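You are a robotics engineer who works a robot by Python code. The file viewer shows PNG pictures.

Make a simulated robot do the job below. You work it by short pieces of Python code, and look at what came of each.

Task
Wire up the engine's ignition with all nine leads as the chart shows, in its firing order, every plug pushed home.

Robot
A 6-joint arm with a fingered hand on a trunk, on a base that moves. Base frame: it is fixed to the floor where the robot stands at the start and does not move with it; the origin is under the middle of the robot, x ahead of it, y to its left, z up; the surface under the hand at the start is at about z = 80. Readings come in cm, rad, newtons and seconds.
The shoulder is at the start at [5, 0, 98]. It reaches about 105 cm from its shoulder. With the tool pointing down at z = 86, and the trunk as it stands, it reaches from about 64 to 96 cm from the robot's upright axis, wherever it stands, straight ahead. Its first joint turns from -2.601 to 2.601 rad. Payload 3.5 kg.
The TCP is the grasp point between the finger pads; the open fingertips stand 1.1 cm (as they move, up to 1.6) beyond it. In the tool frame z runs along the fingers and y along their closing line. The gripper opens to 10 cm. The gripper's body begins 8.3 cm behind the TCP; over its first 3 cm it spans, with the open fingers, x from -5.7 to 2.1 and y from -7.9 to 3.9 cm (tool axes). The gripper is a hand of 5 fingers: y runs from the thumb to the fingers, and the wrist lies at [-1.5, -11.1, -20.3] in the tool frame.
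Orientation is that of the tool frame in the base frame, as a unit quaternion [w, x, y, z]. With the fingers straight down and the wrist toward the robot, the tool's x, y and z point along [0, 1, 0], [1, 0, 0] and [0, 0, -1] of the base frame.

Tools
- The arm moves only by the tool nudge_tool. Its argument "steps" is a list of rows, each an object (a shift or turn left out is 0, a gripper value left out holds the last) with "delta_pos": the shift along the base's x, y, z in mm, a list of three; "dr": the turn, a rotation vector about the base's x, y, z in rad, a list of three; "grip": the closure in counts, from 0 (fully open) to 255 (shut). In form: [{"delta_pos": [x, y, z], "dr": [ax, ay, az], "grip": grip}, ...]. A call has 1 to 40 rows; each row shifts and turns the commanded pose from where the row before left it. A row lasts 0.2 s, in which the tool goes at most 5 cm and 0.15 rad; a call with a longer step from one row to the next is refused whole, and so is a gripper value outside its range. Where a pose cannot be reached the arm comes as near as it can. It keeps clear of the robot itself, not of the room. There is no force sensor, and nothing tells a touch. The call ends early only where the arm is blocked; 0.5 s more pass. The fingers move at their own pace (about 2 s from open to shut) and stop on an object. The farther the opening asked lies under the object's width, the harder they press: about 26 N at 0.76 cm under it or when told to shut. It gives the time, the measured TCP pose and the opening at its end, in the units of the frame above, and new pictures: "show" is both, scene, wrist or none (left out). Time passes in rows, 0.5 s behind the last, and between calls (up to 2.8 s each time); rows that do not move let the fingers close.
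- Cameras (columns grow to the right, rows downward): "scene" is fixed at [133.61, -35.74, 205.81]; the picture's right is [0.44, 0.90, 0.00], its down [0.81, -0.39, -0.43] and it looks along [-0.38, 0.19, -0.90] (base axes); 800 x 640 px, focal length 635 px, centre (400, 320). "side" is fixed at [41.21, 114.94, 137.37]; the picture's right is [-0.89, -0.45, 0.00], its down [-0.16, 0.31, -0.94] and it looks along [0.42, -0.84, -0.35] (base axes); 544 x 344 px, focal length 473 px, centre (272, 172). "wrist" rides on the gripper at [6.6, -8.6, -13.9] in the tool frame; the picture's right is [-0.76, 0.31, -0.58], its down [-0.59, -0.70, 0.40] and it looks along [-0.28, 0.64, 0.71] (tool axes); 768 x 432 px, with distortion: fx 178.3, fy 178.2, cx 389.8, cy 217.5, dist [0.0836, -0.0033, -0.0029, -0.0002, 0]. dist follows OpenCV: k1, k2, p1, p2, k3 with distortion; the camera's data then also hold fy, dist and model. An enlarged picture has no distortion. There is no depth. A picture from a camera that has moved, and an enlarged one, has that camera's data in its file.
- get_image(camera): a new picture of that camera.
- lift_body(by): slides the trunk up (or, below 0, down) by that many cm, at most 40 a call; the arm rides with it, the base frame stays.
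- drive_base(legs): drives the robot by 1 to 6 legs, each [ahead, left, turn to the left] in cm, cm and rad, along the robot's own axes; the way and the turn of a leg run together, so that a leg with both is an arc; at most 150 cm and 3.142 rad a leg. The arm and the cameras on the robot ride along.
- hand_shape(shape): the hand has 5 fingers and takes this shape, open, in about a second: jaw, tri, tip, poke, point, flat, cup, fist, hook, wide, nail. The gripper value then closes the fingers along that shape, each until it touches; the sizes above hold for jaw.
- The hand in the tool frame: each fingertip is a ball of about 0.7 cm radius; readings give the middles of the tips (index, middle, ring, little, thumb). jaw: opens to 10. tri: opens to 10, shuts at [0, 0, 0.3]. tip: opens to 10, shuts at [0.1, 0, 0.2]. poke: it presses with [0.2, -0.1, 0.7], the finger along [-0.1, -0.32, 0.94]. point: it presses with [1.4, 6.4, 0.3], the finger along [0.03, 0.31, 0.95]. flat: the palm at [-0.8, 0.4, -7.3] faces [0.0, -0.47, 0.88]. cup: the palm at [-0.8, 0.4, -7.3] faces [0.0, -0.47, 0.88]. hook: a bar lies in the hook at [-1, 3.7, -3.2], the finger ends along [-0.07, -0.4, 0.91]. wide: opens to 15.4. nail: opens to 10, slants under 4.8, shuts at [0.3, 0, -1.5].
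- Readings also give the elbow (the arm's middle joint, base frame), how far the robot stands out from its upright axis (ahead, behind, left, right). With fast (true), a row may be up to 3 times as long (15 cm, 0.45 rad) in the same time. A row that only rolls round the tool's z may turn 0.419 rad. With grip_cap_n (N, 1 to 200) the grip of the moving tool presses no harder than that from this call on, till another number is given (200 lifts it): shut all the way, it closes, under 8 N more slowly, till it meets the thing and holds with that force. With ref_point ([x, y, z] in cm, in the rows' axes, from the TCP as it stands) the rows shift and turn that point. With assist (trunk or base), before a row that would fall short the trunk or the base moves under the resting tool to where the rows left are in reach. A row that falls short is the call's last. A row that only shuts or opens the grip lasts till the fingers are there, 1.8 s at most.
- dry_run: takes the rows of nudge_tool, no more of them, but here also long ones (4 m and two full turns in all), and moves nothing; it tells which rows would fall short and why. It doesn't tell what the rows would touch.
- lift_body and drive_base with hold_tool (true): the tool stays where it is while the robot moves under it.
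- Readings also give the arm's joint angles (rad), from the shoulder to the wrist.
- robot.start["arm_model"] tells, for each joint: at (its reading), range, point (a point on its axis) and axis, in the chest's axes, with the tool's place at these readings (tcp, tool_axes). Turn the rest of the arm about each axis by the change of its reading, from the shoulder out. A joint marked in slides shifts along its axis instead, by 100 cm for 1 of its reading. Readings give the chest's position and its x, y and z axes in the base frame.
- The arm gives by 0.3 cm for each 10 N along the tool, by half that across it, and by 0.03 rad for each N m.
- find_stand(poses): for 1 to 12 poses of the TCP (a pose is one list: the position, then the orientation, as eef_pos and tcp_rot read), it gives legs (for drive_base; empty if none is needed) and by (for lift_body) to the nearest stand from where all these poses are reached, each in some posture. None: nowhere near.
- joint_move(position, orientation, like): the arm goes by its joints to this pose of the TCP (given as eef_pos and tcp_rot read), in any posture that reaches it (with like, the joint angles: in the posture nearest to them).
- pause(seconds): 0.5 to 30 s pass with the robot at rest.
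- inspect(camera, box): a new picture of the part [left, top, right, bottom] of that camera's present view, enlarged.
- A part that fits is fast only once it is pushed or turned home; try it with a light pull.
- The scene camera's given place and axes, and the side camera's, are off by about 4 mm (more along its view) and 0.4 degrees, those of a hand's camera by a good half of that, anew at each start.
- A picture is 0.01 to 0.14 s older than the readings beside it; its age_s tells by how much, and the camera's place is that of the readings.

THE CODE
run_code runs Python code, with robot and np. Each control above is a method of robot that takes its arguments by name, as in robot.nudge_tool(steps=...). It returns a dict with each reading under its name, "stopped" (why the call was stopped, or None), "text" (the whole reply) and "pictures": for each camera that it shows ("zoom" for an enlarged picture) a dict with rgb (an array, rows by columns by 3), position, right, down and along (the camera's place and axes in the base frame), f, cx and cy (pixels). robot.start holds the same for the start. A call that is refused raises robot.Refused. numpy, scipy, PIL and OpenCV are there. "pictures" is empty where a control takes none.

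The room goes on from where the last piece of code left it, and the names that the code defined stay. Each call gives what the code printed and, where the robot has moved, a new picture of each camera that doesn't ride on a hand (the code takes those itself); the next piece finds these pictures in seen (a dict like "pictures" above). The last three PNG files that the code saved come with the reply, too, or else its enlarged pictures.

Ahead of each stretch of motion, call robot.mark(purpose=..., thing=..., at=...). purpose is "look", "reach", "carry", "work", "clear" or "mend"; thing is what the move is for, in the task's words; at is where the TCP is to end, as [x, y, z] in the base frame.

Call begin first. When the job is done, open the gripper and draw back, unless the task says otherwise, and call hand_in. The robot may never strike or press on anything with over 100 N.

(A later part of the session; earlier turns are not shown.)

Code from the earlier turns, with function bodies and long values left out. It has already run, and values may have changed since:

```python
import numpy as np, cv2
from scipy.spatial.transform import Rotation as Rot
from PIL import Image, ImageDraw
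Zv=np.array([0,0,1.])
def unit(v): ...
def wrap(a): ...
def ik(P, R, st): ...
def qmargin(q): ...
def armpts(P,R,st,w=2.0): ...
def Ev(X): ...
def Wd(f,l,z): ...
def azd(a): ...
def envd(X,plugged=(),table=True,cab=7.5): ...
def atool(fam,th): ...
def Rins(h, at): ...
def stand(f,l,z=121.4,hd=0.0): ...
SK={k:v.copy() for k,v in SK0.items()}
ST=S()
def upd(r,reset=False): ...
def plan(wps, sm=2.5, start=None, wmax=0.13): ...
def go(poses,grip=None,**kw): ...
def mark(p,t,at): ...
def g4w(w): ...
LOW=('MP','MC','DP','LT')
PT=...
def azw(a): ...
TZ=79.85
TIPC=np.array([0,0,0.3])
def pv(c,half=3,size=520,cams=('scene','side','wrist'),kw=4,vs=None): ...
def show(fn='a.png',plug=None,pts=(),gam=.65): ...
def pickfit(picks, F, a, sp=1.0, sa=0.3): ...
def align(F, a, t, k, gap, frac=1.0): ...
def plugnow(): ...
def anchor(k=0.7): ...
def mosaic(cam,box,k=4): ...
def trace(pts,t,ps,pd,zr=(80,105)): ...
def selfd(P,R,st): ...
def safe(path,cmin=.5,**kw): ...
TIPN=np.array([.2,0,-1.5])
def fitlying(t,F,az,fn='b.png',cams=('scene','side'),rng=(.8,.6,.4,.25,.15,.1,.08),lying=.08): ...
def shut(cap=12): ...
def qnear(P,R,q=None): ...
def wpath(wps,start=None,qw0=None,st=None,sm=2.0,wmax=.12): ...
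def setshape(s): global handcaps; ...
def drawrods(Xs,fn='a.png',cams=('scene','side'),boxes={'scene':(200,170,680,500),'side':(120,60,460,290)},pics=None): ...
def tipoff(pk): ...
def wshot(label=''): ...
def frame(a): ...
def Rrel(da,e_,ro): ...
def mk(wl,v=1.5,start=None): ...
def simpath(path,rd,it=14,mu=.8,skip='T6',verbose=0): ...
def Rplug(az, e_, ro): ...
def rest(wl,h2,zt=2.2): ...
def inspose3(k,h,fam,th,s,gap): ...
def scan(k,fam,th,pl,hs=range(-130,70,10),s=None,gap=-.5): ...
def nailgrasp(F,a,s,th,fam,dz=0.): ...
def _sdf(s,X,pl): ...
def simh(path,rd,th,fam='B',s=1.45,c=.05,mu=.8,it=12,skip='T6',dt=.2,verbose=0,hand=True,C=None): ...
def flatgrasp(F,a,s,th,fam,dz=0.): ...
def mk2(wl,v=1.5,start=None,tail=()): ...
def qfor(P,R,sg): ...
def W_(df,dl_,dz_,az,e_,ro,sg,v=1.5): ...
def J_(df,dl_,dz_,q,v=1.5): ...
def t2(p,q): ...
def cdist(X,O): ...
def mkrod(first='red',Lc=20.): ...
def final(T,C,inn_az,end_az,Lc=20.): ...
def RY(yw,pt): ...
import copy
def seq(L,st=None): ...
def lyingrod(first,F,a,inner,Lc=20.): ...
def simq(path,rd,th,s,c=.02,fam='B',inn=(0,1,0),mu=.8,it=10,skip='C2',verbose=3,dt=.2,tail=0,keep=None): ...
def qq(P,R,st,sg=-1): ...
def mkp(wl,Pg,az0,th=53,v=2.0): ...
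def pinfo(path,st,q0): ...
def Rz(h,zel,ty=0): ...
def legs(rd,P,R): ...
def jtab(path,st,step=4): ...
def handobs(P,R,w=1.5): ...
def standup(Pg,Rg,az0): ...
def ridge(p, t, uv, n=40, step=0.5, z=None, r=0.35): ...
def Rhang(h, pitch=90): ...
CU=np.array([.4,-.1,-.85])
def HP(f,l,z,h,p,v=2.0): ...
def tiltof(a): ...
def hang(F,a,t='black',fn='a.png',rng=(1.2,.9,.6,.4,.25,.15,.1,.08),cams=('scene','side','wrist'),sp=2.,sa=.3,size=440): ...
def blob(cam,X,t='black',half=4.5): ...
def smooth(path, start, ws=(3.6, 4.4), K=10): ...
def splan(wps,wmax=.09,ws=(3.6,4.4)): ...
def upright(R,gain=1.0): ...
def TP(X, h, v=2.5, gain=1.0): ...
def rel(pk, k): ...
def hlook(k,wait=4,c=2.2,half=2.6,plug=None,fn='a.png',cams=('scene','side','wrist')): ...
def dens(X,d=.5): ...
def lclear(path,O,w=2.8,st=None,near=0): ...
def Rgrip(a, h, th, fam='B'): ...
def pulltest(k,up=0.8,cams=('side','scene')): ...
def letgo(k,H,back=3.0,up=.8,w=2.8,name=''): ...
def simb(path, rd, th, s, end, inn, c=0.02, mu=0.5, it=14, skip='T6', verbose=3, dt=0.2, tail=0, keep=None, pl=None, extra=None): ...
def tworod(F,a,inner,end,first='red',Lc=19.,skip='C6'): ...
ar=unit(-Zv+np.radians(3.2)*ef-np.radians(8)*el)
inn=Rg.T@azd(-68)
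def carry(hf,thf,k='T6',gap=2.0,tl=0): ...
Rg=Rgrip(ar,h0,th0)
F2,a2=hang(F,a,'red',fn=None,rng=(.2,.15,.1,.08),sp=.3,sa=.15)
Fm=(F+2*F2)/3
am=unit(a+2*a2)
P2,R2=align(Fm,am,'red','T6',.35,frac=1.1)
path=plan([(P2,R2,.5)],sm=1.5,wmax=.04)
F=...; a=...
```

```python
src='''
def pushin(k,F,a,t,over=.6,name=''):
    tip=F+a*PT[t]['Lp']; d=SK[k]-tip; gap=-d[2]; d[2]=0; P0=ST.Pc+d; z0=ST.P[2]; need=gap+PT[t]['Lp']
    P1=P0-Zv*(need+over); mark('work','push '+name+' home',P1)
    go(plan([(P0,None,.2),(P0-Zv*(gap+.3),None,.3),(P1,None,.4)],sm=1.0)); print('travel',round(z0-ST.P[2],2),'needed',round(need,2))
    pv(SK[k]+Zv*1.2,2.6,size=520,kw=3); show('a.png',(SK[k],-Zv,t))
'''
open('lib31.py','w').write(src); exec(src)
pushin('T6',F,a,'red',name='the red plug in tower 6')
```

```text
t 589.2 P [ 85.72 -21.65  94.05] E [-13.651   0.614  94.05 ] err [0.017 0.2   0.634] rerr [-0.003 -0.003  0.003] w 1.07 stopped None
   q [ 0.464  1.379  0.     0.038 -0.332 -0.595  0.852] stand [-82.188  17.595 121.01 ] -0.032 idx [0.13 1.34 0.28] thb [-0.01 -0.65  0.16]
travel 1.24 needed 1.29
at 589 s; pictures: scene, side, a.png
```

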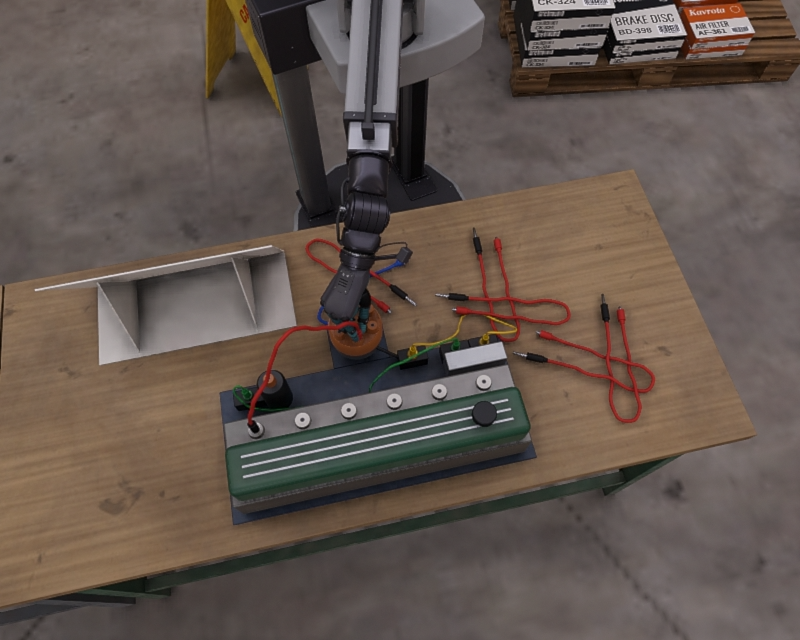

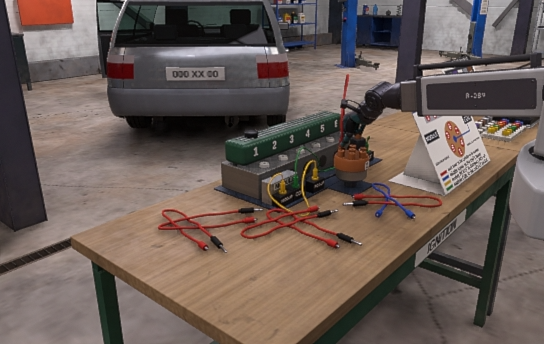

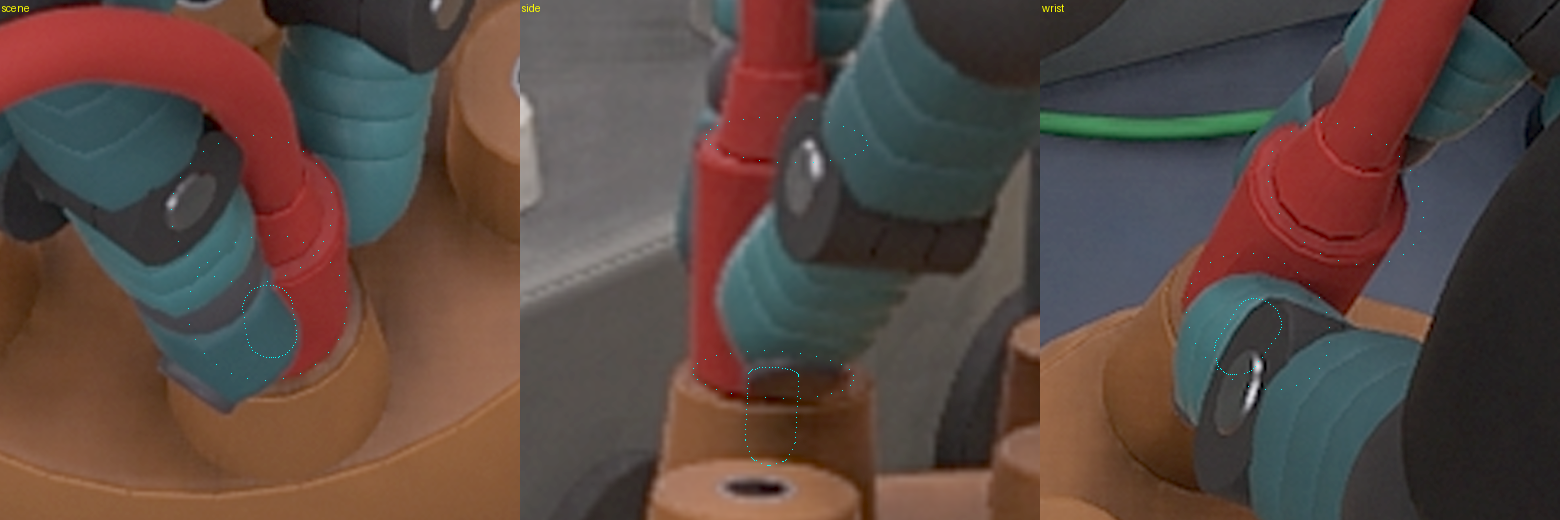

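```python
mark('work','light pull on the red plug in tower 6',ST.Pc+Zv*.85); pulltest('T6',.9)
pv(SK['T6']+Zv*1.2,2.6,size=520,kw=3); show('a.png',(SK['T6'],-Zv,'red'))
```

```text
t 590.2 P [ 85.78 -21.84  94.02] E [-13.548   0.444  94.02 ] err [ 0.077  0.01  -0.296] rerr [ 0.005  0.001 -0.001] w 1.02 stopped None
   q [ 0.464  1.386  0.     0.037 -0.326 -0.606  0.848] stand [-82.023  17.634 120.99 ] -0.032 idx [0.13 1.34 0.28] thb [-0.09 -0.69  0.11]
rose -0.03 pull 0.3
at 590 s; pictures: scene, side, a.png
```

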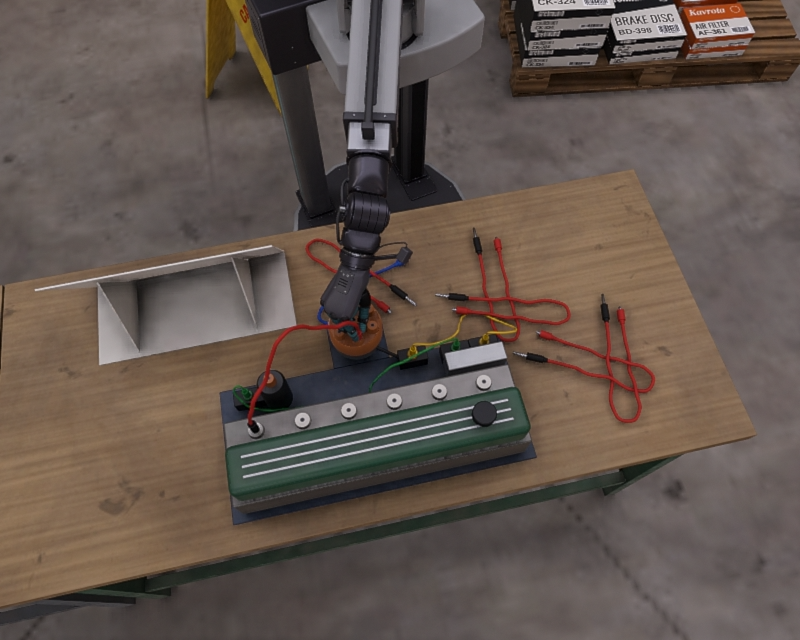

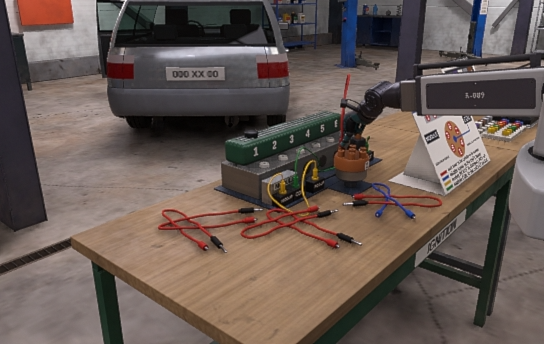

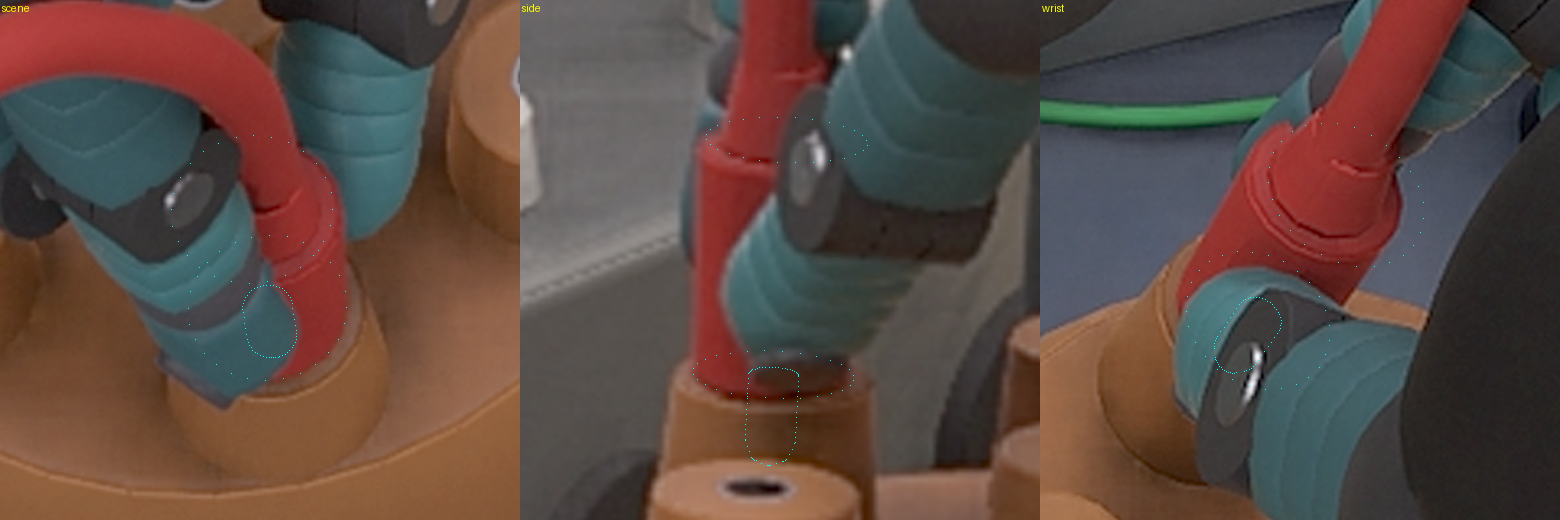

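```python
letgo('T6',azd(42),back=2.6,up=2.6,name='red plug in tower 6'); upd(robot.pause(seconds=1))
pv(SK['T6']+Zv*1.2,2.8,size=520,kw=3); show('a.png',(SK['T6'],-Zv,'red'))
ps=mosaic('scene',(230,290,400,450),k=5); Image.fromarray(ps['rgb']).save('b.png')
p1=mosaic('scene',(420,220,670,435),k=4); Image.fromarray(p1['rgb']).save('c.png')
```

```text
t 592.4 P [ 83.52 -22.93  96.74] E [-15.49   -1.145  96.74 ] err [0.103 0.159 0.024] rerr [-0.001 -0.001  0.   ] w 2.62 stopped None
   q [ 0.508  1.431  0.     0.019 -0.258 -0.634  0.754] stand [-82.057  17.647 121.01 ] -0.032 idx [0.03 2.14 0.38] thb [ 0.02 -2.21  0.35]
at 593 s; pictures: scene, side, a.png, b.png, c.png
```

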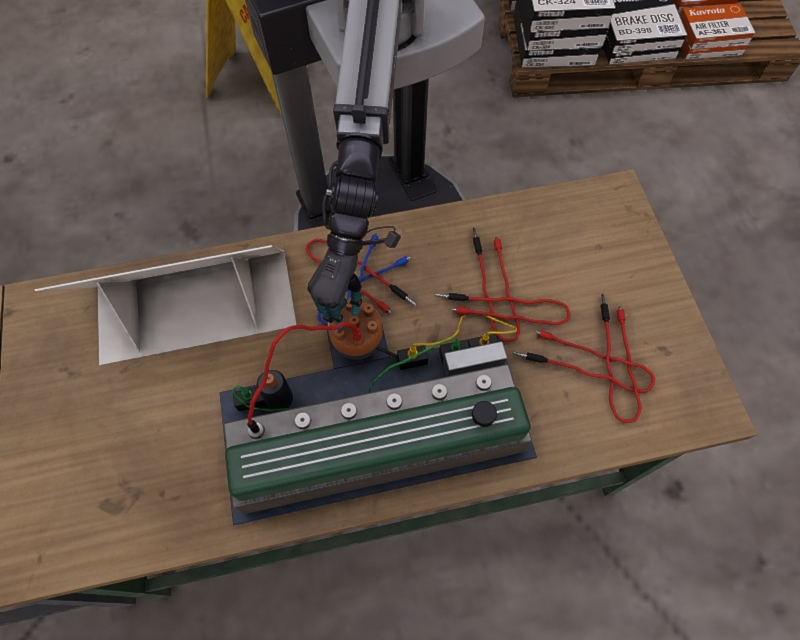

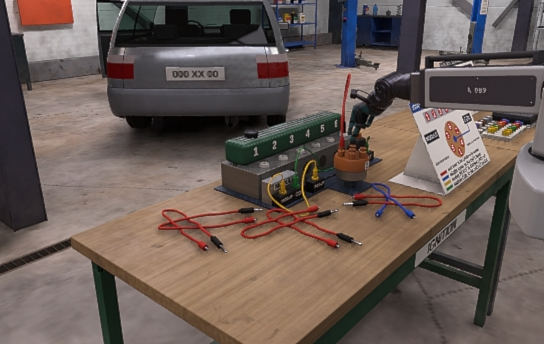

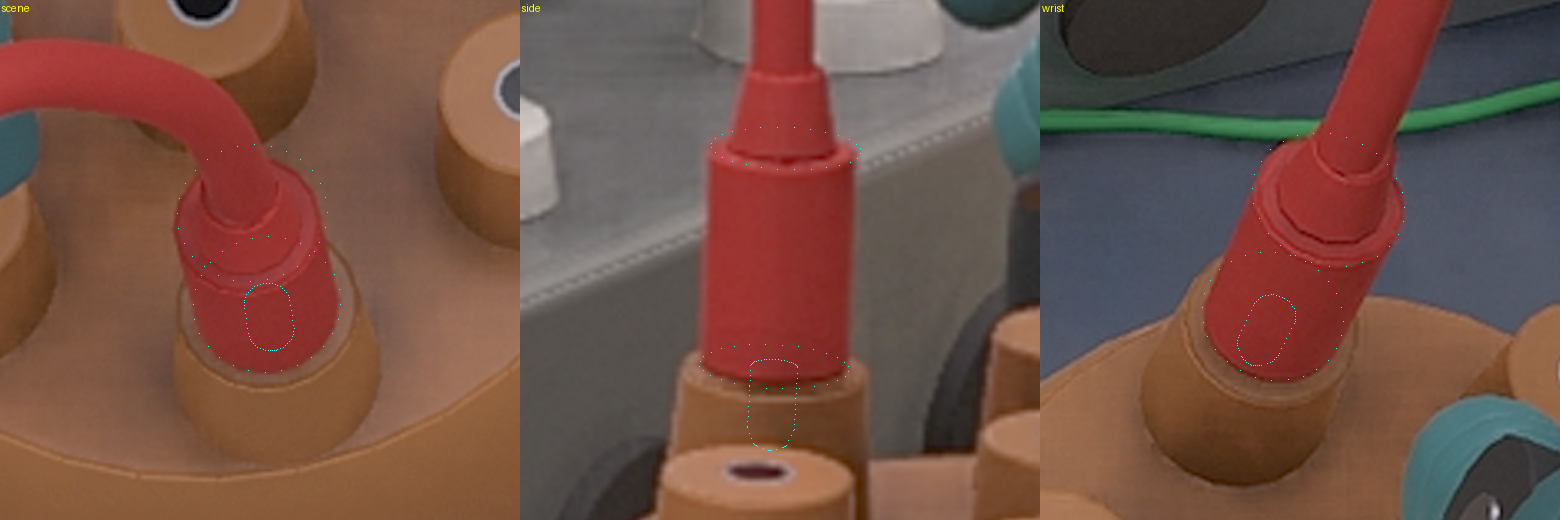

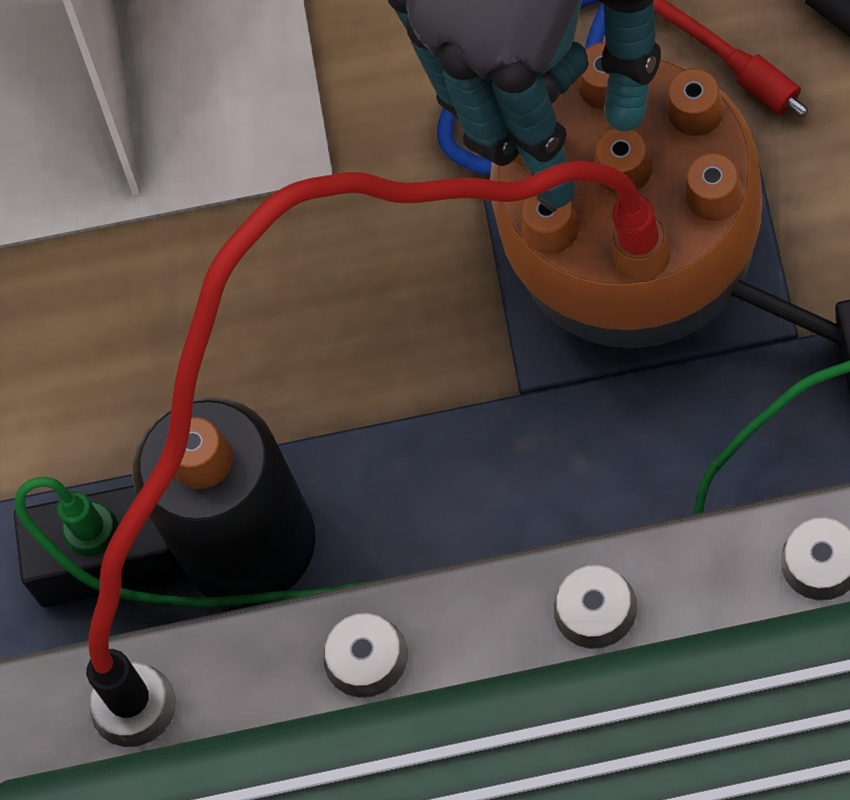

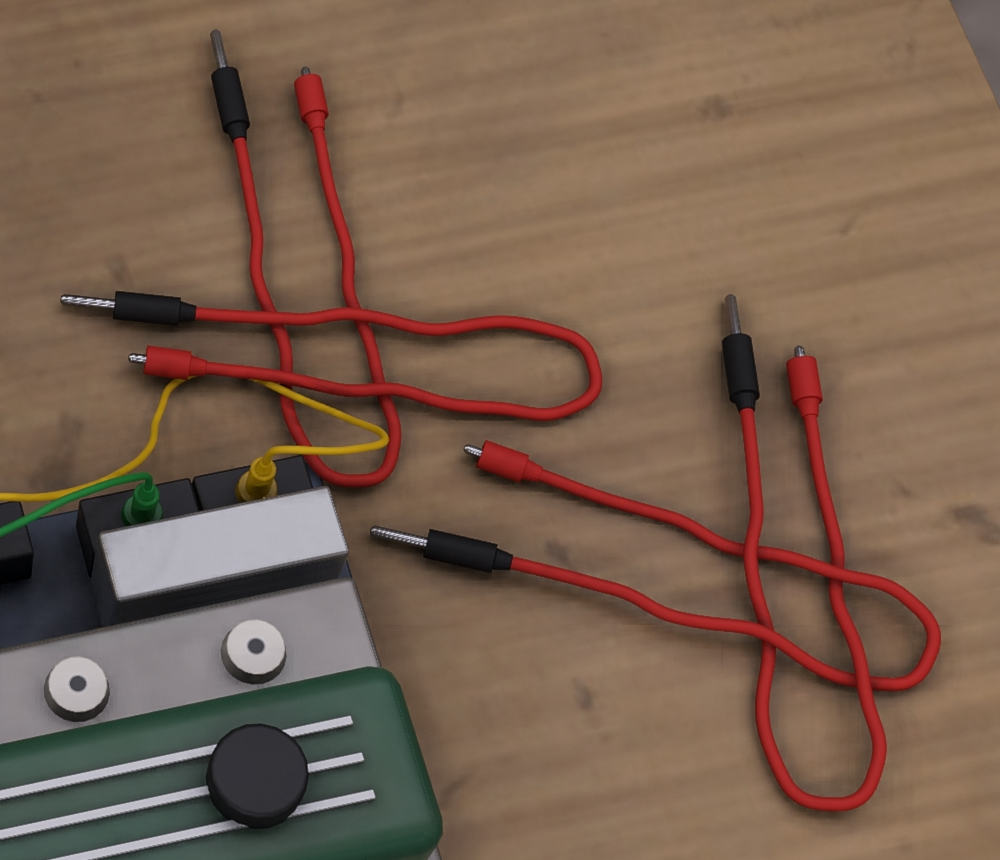

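```python
src='''
def simb(path,rd,th,s,end,inn,fam='B',c=.02,mu=.3,it=14,skip='T6',verbose=3,dt=.2,tail=0,keep=None,pl=None,extra=None):
    rd=copy.deepcopy(rd); L=list(path)+[path[-1]]*tail; pl=[k for k in (ST.plugged if pl is None else pl) if k in LOW]; sg=1 if fam=='B' else -1
    for i,(P,R) in enumerate(L):
        Hn=handobs(P,R); rd.hand=Hn if extra is None else (np.vstack([Hn[0],extra]),np.r_[Hn[1],np.full(len(extra),.9)])
        at=atool(fam,th); G=P+R@TIPC; rd.settle(G+R@(s*at),R@at,R@inn,pl,skip,it=it,mu=mu,end=end)
        q=Rot.from_matrix(rd.Q[2]).as_rotvec(); M2=rd.Rs[2]@(rd.k[2]*np.array([rd.tors,1,1])*q); M=rd.M+(rd.M-M2)*np.linalg.norm(rd.X[1]-G)/rd.L[1]
        Mt=R.T@M; th+=np.clip(sg*c*Mt[1]*dt,-2.5,2.5); a=R@at
        if verbose and ((i%verbose==0 and i) or i==len(L)-1):
            z=R[:,2]; print('%2d'%i,Ev(P)[0].round(1),'h %4.0f zel %3.0f'%(azw(z)+13.7,-np.degrees(np.arcsin(z[2]))),'M',Mt.round(),'th %5.1f'%th,'tilt',tiltof(a),'top',Ev(rd.X[rd.X[:,2].argmax()])[0].round(0),'' if extra is None else 'gap %.1f'%np.linalg.norm(dens(rd.X[1:-2])[:,None]-extra[None],axis=2).min())
            if keep is not None: keep.append(rd.X.copy())
    return th,rd
def arch(T,C,iT,iC,first='red',Lc=19.,tilt=3.):
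    d=SK[C]-SK[T]; d[2]=0; d=unit(d); t=np.radians(tilt); aT=unit(-Zv-d*t)
    rd=mkrod(first,Lc); rd.hand=None; sd=rd.sdf; rd.sdf=lambda X,pl:np.full(len(X),9.)
    rd.settle(SK[T],aT,azd(iT),(),T,it=1,mu=0); F0=rd.X[-2].copy()
    for u in np.linspace(0,1,6)[1:]: rd.settle(SK[T],aT,azd(iT),(),C,it=14,mu=0,end=(F0+(SK[C]-F0)*u,-Zv,azd(iT+180+u*np.degrees(wrap(np.radians(iC-iT-180))))))
    rd.settle(SK[T],aT,azd(iT),(),C,it=60,mu=0,end=(SK[C],-Zv,azd(iC))); del rd.sdf; return rd
ARC={}
def arcpts(keys=None): return np.vstack([dens(ARC[k][1:-2]) for k in (keys or ARC)])
def RzF(h,zel,fam): return Rins(h,atool(fam,zel))
'''
open('lib32.py','w').write(src); exec(src)
a6=arch('T6','C6',-48,112); ARC['6']=a6.X.copy(); drawrods([a6.X]); print(Ev(a6.X)[1::2].round(1).tolist())
```

```text
[[-13.1, -0.1, 95.8], [-12.2, -1.6, 99.9], [-10.9, -4.0, 103.4], [-9.5, -6.7, 106.7], [-8.4, -9.1, 110.3], [-7.6, -10.8, 113.1], [-6.4, -12.8, 113.4], [-5.4, -14.3, 111.9], [-4.3, -15.6, 107.8], [-2.9, -17.6, 104.1], [-1.4, -19.7, 100.5], [-0.3, -21.5, 96.6], [0.0, -22.0, 89.9]]
at 593 s; pictures: a.png
```

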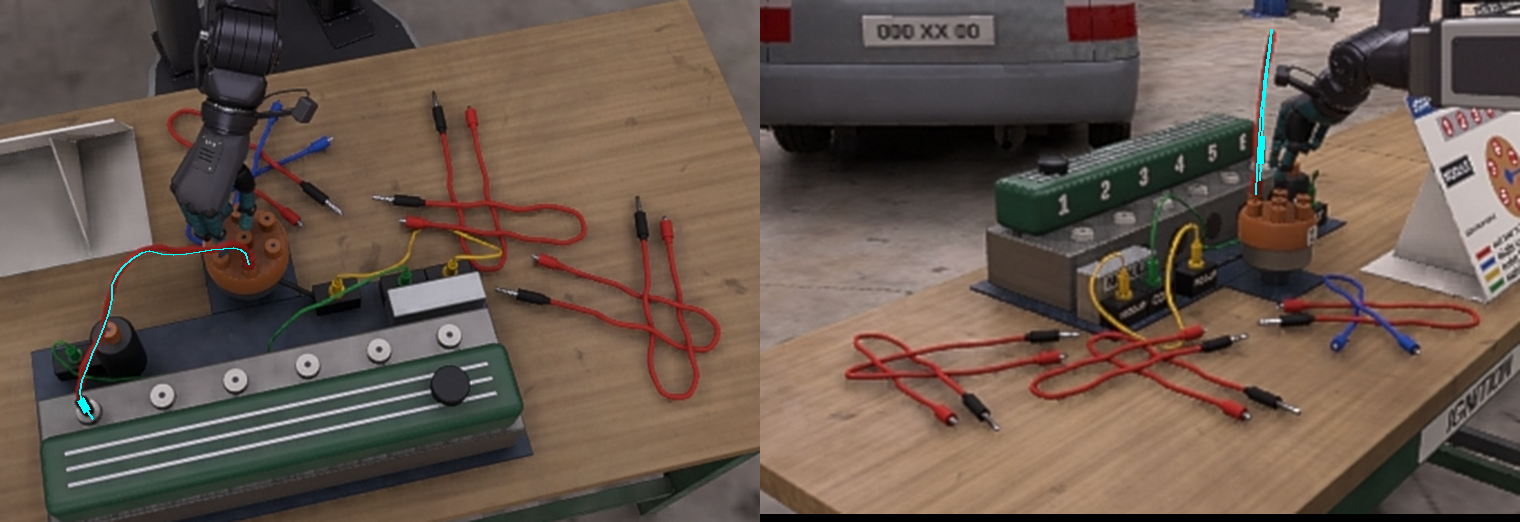

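```python
src='''
def tscan(k,fam,th,hs,pl,keys,sts,w=2.2):
    O=arcpts(keys)
    for h in hs:
        R=RzF(h,th,fam); P=SK[k]+Zv*1.45-R@TIPC; best=None
        for st in sts:
            q=ik(P,R,st); m=max(qmargin(x) for x in q)
            X,r,n=armpts(P,R,st,w); D=envd(X,pl,True,cab=3.4); c=min(((d-r).min().round(1),kk,str(n[(d-r).argmin()])) for kk,d in D.items() if kk not in('s'+k,'p'+k))
            lo=lclear([(P,R)],O[O[:,2]<101],w,st); hi=lclear([(P,R)],O[O[:,2]>=101],w,st); sc=min(c[0],1)+min(lo[0],1)+.3*min(hi[0],1)-10*(m<.05)-10*(selfd(P,R,st)<0)
            if best is None or sc>best[0]+.01: best=(sc,Ev([st[0],st[1],0])[0][:2].round().tolist(),q[0][3:].round(2).tolist(),round(m,2),(float(c[0]),)+c[1:],lo[:2],hi[:2])
        print(k,fam,h,*best[1:])
'''
open('lib33.py','w').write(src); exec(src)
sts=[ST.st]+[stand(f,l,121.05,-.032) for f in(-82,-90,-98) for l in(18,0,-18,36)]
tscan('T2','A',42,(-10,-20,-30,-40,-50),ST.plugged,['6'],sts)
tscan('T2','B',70,(110,125,140,155),ST.plugged,['6'],sts)
tscan('T2','B',55,(110,125,140,155),ST.plugged,['6'],sts)
```

```text
T2 A -10 [-82.0, 18.0] [0.08, 1.05, -1.15, -2.64] 0.42 (-1.5, 'chart', 'fln') (1.8, 'rng') (2.5, 'lit')
T2 A -20 [-82.0, 18.0] [0.06, 1.04, -0.96, -2.53] 0.3 (0.4, 'pT6', 'idx') (1.4, 'rng') (2.3, 'lit')
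T2 A -30 [-82.0, 18.0] [0.04, 1.0, -0.78, -2.4] 0.19 (0.3, 'pT6', 'idx') (0.9, 'mid') (2.0, 'lit')
T2 A -40 [-82.0, 18.0] [0.02, 0.91, -0.59, -2.2] 0.12 (0.0, 'pT6', 'idx') (0.3, 'mid') (1.8, 'lit')
T2 A -50 [-82.0, 18.0] [0.01, 0.68, -0.42, -1.88] 0.07 (-0.2, 'pT6', 'idx') (-0.3, 'mid') (1.5, 'lit')
T2 B 110 [-82.0, 18.0] [0.17, 0.73, -1.32, -0.93] 0.69 (1.0, 'pT6', 'idx') (0.4, 'idx') (-0.7, 'plm')
T2 B 125 [-82.0, 0.0] [0.13, 0.73, -1.31, -0.94] 0.64 (0.6, 'pT6', 'idx') (-0.4, 'idx') (-1.4, 'plm')
T2 B 140 [-82.0, -18.0] [0.14, 0.72, -1.29, -0.91] 0.69 (0.3, 'pT6', 'idx') (-1.0, 'idx') (-1.5, 'plm')
T2 B 155 [-82.0, 18.0] [0.27, 0.64, -1.8, -1.48] 0.21 (0.1, 'pT6', 'idx') (-0.9, 'idx') (-1.0, 'plm')
T2 B 110 [-82.0, -18.0] [0.09, 0.86, -1.05, -0.51] 0.46 (0.5, 'chart', 'boom') (1.9, 'idx') (1.1, 'plm')
T2 B 125 [-82.0, 0.0] [0.17, 0.86, -1.48, -0.86] 0.53 (0.6, 'chart', 'boom') (1.2, 'idx') (0.3, 'plm')
T2 B 140 [-82.0, -18.0] [0.18, 0.87, -1.46, -0.84] 0.55 (0.4, 'pT6', 'idx') (0.5, 'idx') (-0.3, 'plm')
T2 B 155 [-82.0, 0.0] [0.25, 0.76, -1.83, -1.16] 0.18 (0.1, 'pT6', 'idx') (-0.2, 'idx') (-0.6, 'plm')
at 593 s; pictures: none, as the robot has not moved
```

```python
ps=mosaic('scene',(355,280,530,400),k=5); Image.fromarray(ps['rgb']).save('a.png')
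pd=mosaic('side',(255,135,345,225),k=6); Image.fromarray(pd['rgb']).resize((900,900),Image.LANCZOS).save('b.png')
X6=ridge(p1,'red',[(405,322),(440,330)],n=50,z=TZ+.4); E6=Ev(X6); d=azd(71); i=(X6@d).argmax(); print(i); print(E6[i-6:i+7,:2].round(2).tolist())
Fb,ab,_=fitlying('black',Wd(-23.7,21.6,0)[:2],-123,fn=None,lying=.3); Fr,ar,_=fitlying('red',Wd(-19.9,22.3,0)[:2],-123,fn=None,lying=1.)
```

```text
24
[[-16.79, 45.41], [-16.48, 45.8], [-16.07, 46.09], [-15.59, 46.26], [-15.06, 46.3], [-14.52, 46.28], [-13.99, 46.2], [-13.46, 45.99], [-13.01, 45.6], [-12.73, 45.11], [-12.58, 44.6], [-12.46, 44.09], [-12.4, 43.58]]
black [80.885  1.112 80.594] E [-23.679  21.612  80.594] az eng -108.3 el -1.0 [('scene', 62, 0.02), ('side', 50, 0.045)]
red [84.76   0.942 81.086] E [-19.871  22.354  81.086] az eng -109.3 el 0.7 [('scene', 44, 0.018), ('side', 30, 0.024)]
at 593 s; pictures: a.png, b.png
```

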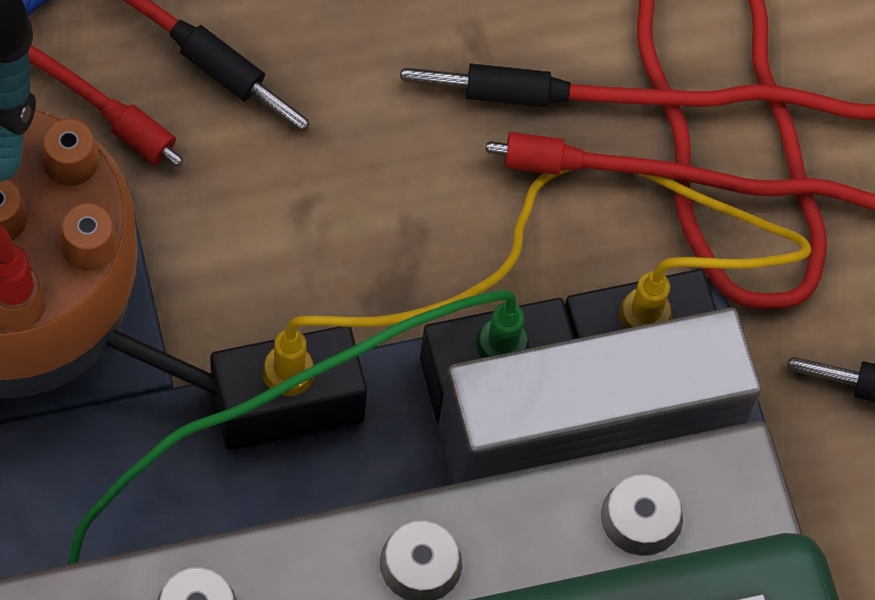

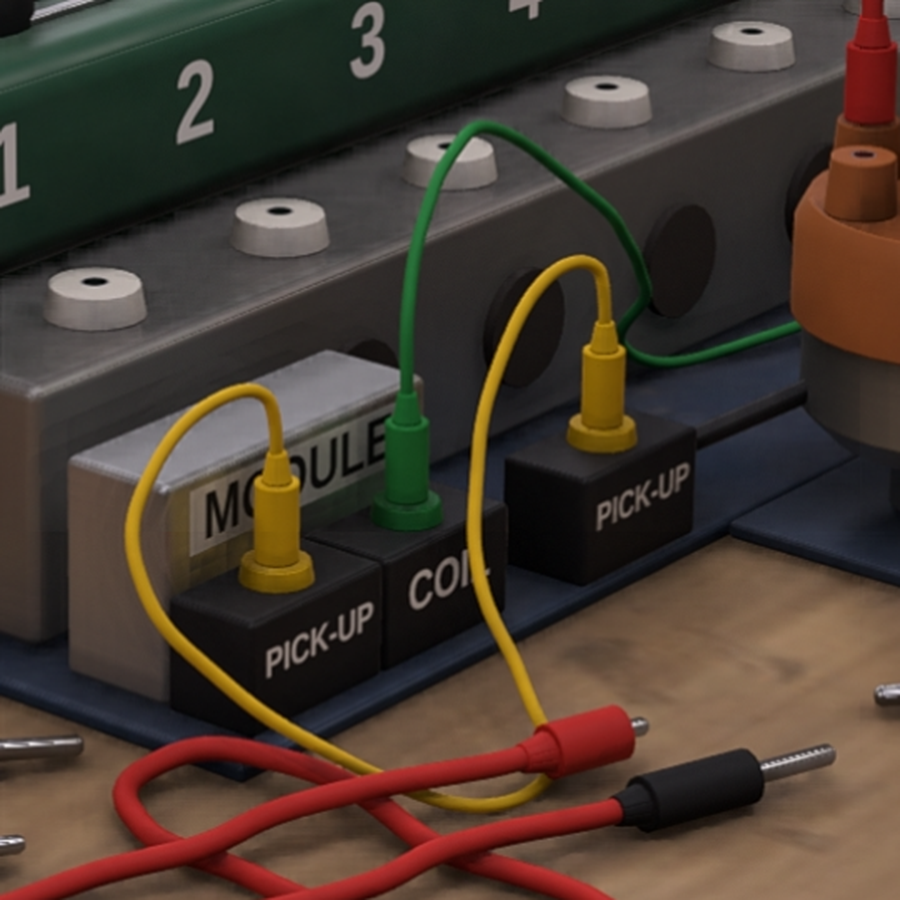

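```python
og=trace([(510,300),(490,297),(450,306),(400,326),(350,353),(300,379),(240,410),(185,430),(140,466),(95,515),(76,555)],'green',ps,pd,zr=(81,100))
oy=trace([(295,325),(340,322),(400,318),(480,286),(515,250)],'yellow',ps,pd,zr=(81,95))
```

```text
(510, 300) [[-11.4, 20.0, 85.1], [-10.6, 19.6, 87.2], [-10.2, 19.4, 88.0], [-9.7, 19.2, 89.3], [-6.4, 17.7, 97.7], [-6.0, 17.5, 98.8]]
(490, 297) [[-9.0, 18.0, 91.8]]
(450, 306) [[-8.3, 16.1, 93.4], [-6.3, 15.3, 98.4]]
(400, 326) [[-7.7, 14.0, 94.1], [-6.2, 13.4, 97.9]]
(350, 353) [[-7.1, 11.9, 93.8]]
(300, 379) [[-6.9, 9.9, 92.8], [-5.6, 9.6, 96.1]]
(240, 410) [[-6.7, 7.6, 91.3]]
(185, 430) [[-8.7, 5.7, 85.0], [-8.2, 5.6, 86.3], [-7.0, 5.4, 89.5]]
(140, 466) [[-7.9, 3.7, 84.1], [-7.3, 3.6, 86.0], [-6.6, 3.5, 87.8]]
(95, 515) [[-6.6, 1.5, 83.2], [-5.9, 1.5, 85.1], [-5.4, 1.4, 86.7]]
(76, 555) [[-5.3, 0.4, 82.6], [-4.8, 0.4, 84.2], [-3.7, 0.3, 87.3], [-1.7, 0.2, 93.1]]
(295, 325) [[-12.2, 11.1, 85.1], [-11.3, 10.9, 87.2], [-11.2, 10.8, 87.7], [-10.7, 10.7, 88.8], [-10.4, 10.6, 89.7], [-9.4, 10.3, 92.0]]
(340, 322) [[-11.9, 12.9, 85.3], [-10.0, 12.3, 90.0], [-8.6, 11.9, 93.5]]
(400, 318) [[-10.2, 14.9, 88.5], [-7.9, 14.0, 94.3]]
(480, 286) [[-13.9, 19.6, 81.2], [-12.1, 18.8, 85.6], [-9.1, 17.5, 93.0]]
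(515, 250) [[-14.5, 21.2, 82.8], [-13.5, 20.7, 85.2], [-10.2, 19.2, 93.2]]
at 593 s; pictures: none, as the robot has not moved
```

```python
ARC['g']=np.array([Wd(*p) for p in [(-10,19.4,86),(-9.9,19.3,88),(-9.7,19.2,89.3),(-9,18,91.8),(-8.3,16.1,93.4),(-7.7,14,94.1),(-7.1,11.9,93.8),(-6.9,9.9,92.8),(-6.7,7.6,91.3),(-7,5.4,89.5),(-6.6,3.5,87.8),(-5.9,1.5,85.1),(-4.8,.4,84.2),(-4.5,0,82),(-4.5,-1,81)]])
ST.show=[]; hU=73; A=Wd(-14.2,46.25,TZ+.37); Rg=Rhang(hU,-2)
Pt=A+Zv*6.5-Rg@TIPN; qt=ik(Pt,Rg,ST.st)[0]; print(Ev(Pt),qt,ik(A-Rg@TIPN,Rg,ST.st)[0])
P0=ST.Pc.copy(); qw=qnear(ST.Pc,ST.Rc)[4:]
path=wpath([(Wd(-17.5,5,100),qw*.85+qt[4:]*.15,2.0),(Wd(-17,28,98),qw*.4+qt[4:]*.6,3.2),(Pt+Zv*3,qt[4:],3.0),(Pt,qt[4:],2)])
print(lclear(path,arcpts(),w=2.8))
if safe(path,.5,w=3,table=True):
    mark('reach','bend of the red lead for cylinder 2',A-Rg@TIPN); go(path)
    upd(robot.hand_shape(shape='nail')); setshape('nail'); anchor()
    Pg=np.array([A[0],A[1],TZ+.72])-Rg@np.array([.3,0,-1.47]); go(plan([(Pg+Zv*1.6,Rg,.52)],sm=1.5),grip=g4w(1.9)); anchor()
    pv(A+Zv*1,3,size=500); show('a.png',pts=list((ST.Pc+ST.tips@ST.Rc.T)[[0,4]])+[A])
```

```text
[[-14.407  46.258  85.221]] [-0.341  1.363  0.     0.294 -0.454 -1.875  2.39 ] [-0.341  1.283  0.     0.31  -0.444 -1.802  2.427]
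(0.7, 'idx', 1, [-12.9, -0.5, 97.3])
rows 22 clear (0.63, 'pT6', 'idx', 1) qmargin (np.float64(-0.038), 4, array([ 0.39,  1.51,  0.  , -0.01, -0.29, -0.84,  1.02])) jump 0.1 qend [-0.34  1.36  0.    0.29 -0.45 -1.87  2.39]
   self 6.12
at 593 s; pictures: none, as the robot has not moved
```

```python
path=wpath([(Wd(-16.8,4,100),qw*.72+qt[4:]*.28,2.0),(Wd(-16,28,98),qw*.3+qt[4:]*.7,3.2),(Pt+Zv*3,qt[4:],3.0),(Pt,qt[4:],2)])
print(lclear(path,arcpts(),w=2.8))
if safe(path,.2,w=3,table=True):
    mark('reach','bend of the red lead for cylinder 2',A-Rg@TIPN); go(path)
    upd(robot.hand_shape(shape='nail')); setshape('nail'); anchor()
    Pg=np.array([A[0],A[1],TZ+.72])-Rg@np.array([.3,0,-1.47]); go(plan([(Pg+Zv*1.6,Rg,.52)],sm=1.5),grip=g4w(1.9)); anchor()
    pv(A+Zv*1,3,size=500); show('a.png',pts=list((ST.Pc+ST.tips@ST.Rc.T)[[0,4]])+[A])
```

```text
(0.8, 'idx', 1, [-12.9, -0.5, 97.3])
rows 22 clear (0.56, 'pT6', 'idx', 2) qmargin (np.float64(0.081), 2, array([ 0.46,  1.49,  0.  ,  0.02, -0.29, -0.83,  1.  ])) jump 0.13 qend [-0.34  1.36  0.    0.29 -0.45 -1.87  2.39]
   self 6.12
t 598.8 P [95.96 23.08 85.16] E [-14.164  46.498  85.16 ] err [ 0.292  0.177 -0.061] rerr [ 0.005 -0.003 -0.001] w 2.62 stopped None
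   q [-0.34   1.363  0.     0.295 -0.449 -1.871  2.391] stand [-82.023  17.892 121.13 ] -0.032 idx [0.03 2.14 0.38] thb [ 0.02 -2.21  0.35]
anchor: cam-tcp [-0.018 -0.198  0.022] Pc [95.873 22.958 85.186]
t 602.7 P [95.38 22.99 80.58] E [-14.707  46.275  80.58 ] err [-0.202  0.035 -0.121] rerr [-0.006  0.002 -0.002] w 1.93 stopped None
   q [-0.342  1.304  0.     0.304 -0.449 -1.826  2.419] stand [-82.023  17.892 121.13 ] -0.032 idx [ 0.32  1.73 -1.33] thb [ 0.22 -1.73 -1.52]
anchor: cam-tcp [ 0.174 -0.036 -0.059] Pc [95.502 22.967 80.596]
at 603 s; pictures: scene, side, a.png
```

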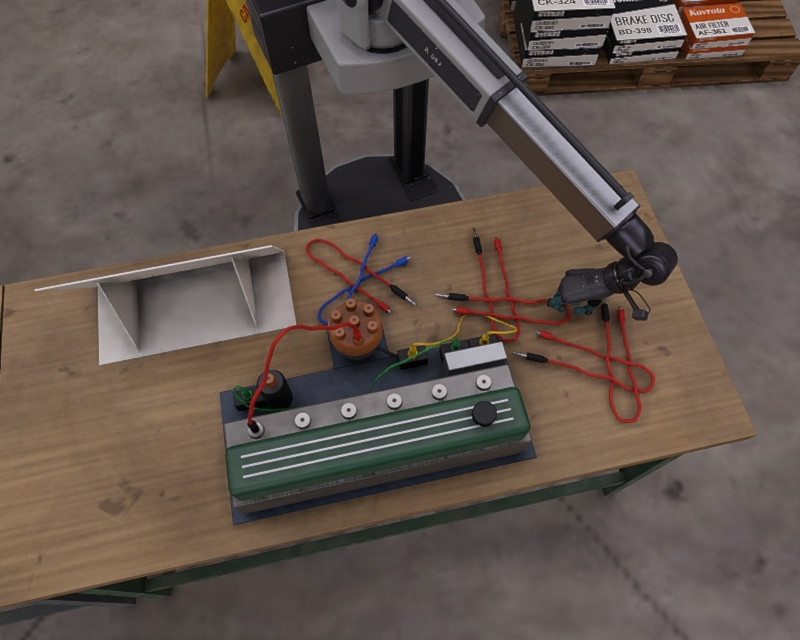

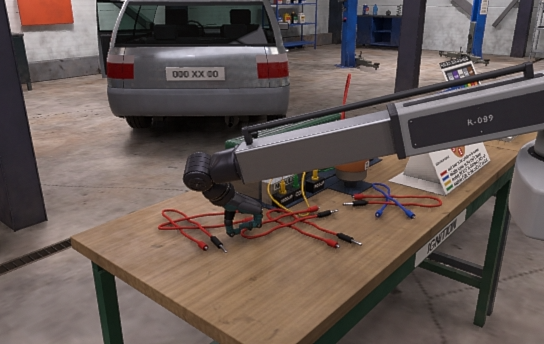

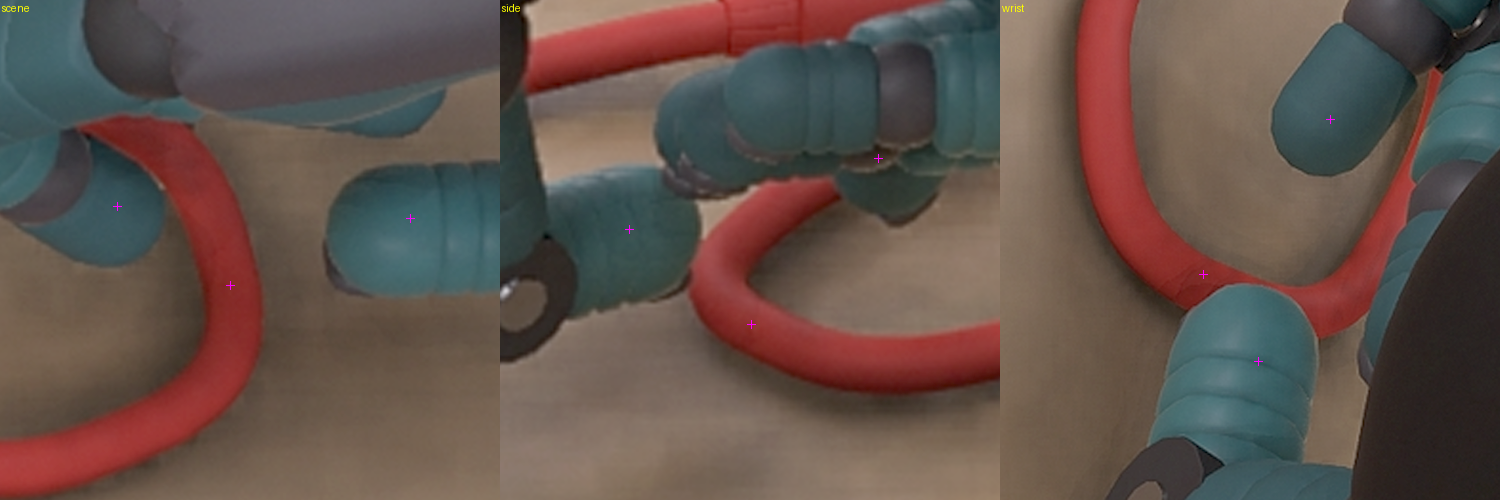

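```python
src='''
def upick(A,Rg,dxy=np.zeros(3),press=.6):
    mid=ST.tips[[0,4]].mean(0); Pg=np.array([A[0],A[1],TZ+press])-Rg@mid+dxy
    go(plan([(Pg,Rg,.5)],sm=1.5)); print((ST.P+ST.tips@ST.R.T)[[0,4],2]); shut(6)
def ulook(fn='a.png'):
    c=ST.P+ST.R@CU; pv(c,2.2,size=500,kw=5); show(fn,gam=.55)
'''
open('lib34.py','w').write(src); exec(src)
upick(A,Rg,azd(hU)*.1)
mark('carry','red lead to cylinder 2',SK['C2']+Zv*30)
go(plan([(ST.Pc+Zv*3.2,None,.8)],sm=1.0)); ulook()
```

```text
t 603.9 P [95.65 23.11 79.29] E [-14.472  46.455  79.29 ] err [-0.01   0.083  0.264] rerr [-0.     0.001  0.003] w 1.94 stopped None
   q [-0.342  1.29   0.     0.309 -0.447 -1.808  2.419] stand [-82.04   17.877 121.14 ] -0.032 idx [ 0.23  1.63 -1.5 ] thb [ 0.2  -1.71 -1.62]
[80.847 80.848]
t 605.0 P [95.68 23.05 79.24] E [-14.429  46.404  79.24 ] err [0.02  0.023 0.214] rerr [0.    0.003 0.005] w 0.27 stopped None
   q [-0.342  1.29   0.     0.309 -0.445 -1.806  2.421] stand [-82.043  17.887 121.13 ] -0.032 idx [ 0.39  0.78 -1.57] thb [ 0.17 -1.07 -1.61]
t 606.5 P [95.6  23.14 82.31] E [-14.528  46.473  82.31 ] err [-0.06   0.113  0.084] rerr [0.    0.003 0.005] w 0.06 stopped None
   q [-0.344  1.325  0.     0.3   -0.449 -1.841  2.405] stand [-82.014  17.894 121.13 ] -0.032 idx [ 0.43  0.69 -1.53] thb [ 0.27 -0.84 -1.56]
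at 607 s; pictures: scene, side, a.png
```

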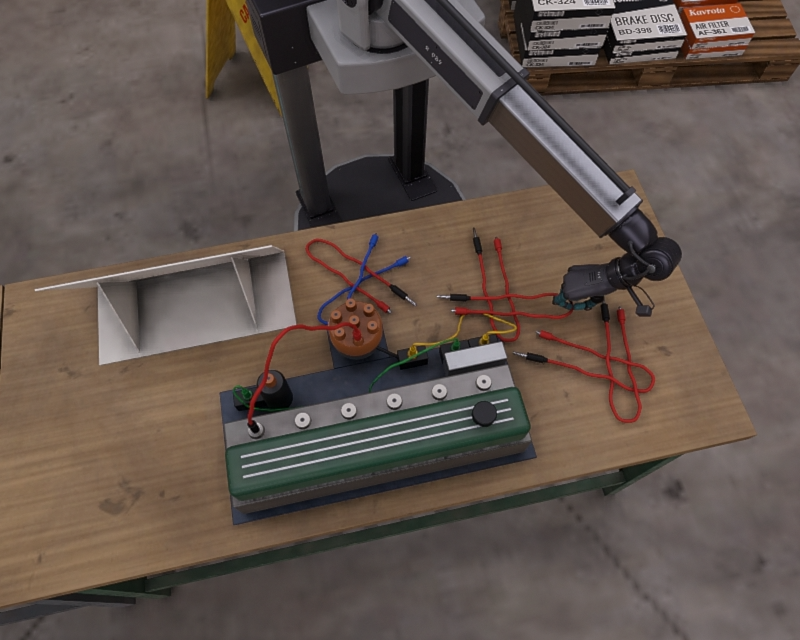

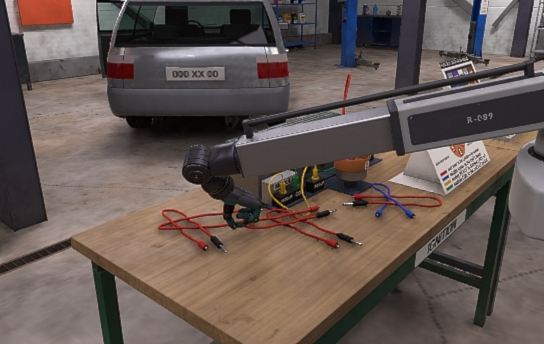

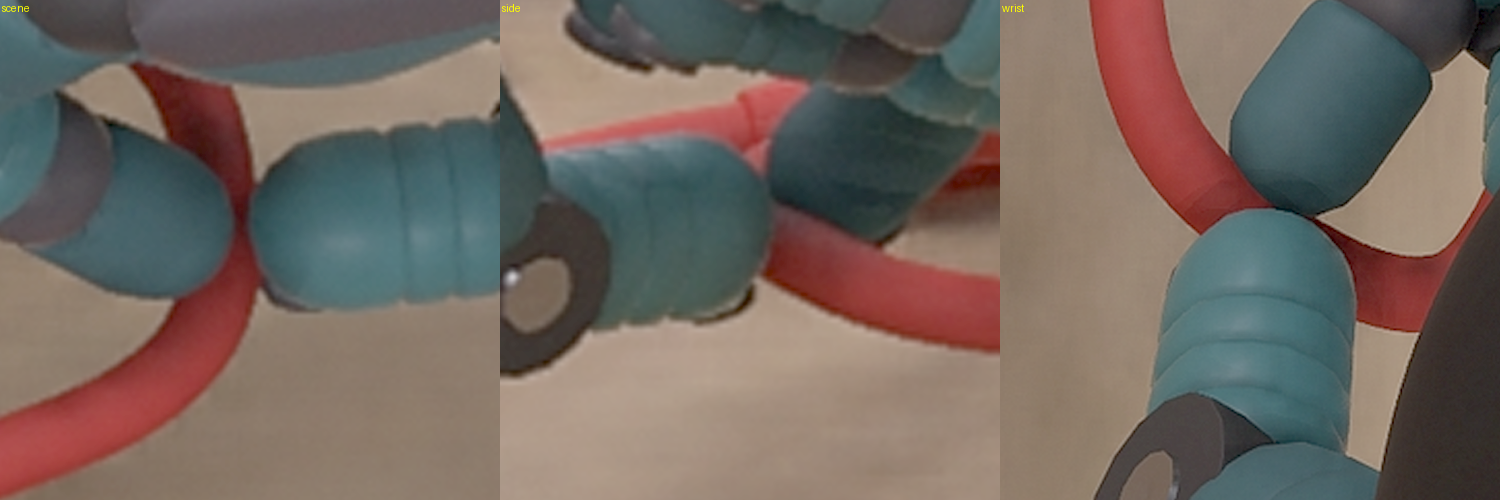

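```python
path=splan([HP(-15,44,91,73,30),HP(-16.8,38.5,101,73,58),HP(-19,32,108,72,80),HP(-19.5,29.5,113,70,90),HP(-18.5,28,121,62,90)]); print(lclear(path,arcpts(),w=1))
if safe(path,.5,w=1,table=True):
    go(path); upd(robot.pause(seconds=6)); anchor(); ulook('b.png')
    c=ST.P+ST.R@np.array([-1,24,-1.2]); pv(c,7,size=500,kw=5); show('a.png')
```

```text
(17.3, 'plm', 17, [-9.0, 18.1, 91.6])
rows 33 clear (3.06, 'table', 'thb', 0) qmargin (np.float64(0.071), 27, array([ 0.35,  1.75,  0.  ,  0.01,  0.88, -1.44,  1.89])) jump 0.08 qend [ 0.35  1.79  0.    0.01  0.86 -1.44  1.95]
   self 6.15
t 614.0 P [ 87.69   7.12 120.99] E [-18.469  29.046 120.99 ] err [0.011 0.108 0.09 ] rerr [-0.002 -0.004  0.007] w 0.06 stopped None
   q [ 0.347  1.792  0.     0.016  0.864 -1.44   1.951] stand [-82.08   17.744 120.91 ] -0.032 idx [ 0.43  0.69 -1.53] thb [ 0.34 -1.05 -1.6 ]
anchor: cam-tcp [ 0.032 -0.283 -0.02 ] Pc [ 87.698   6.981 120.956]
at 620 s; pictures: scene, side, b.png, a.png
```

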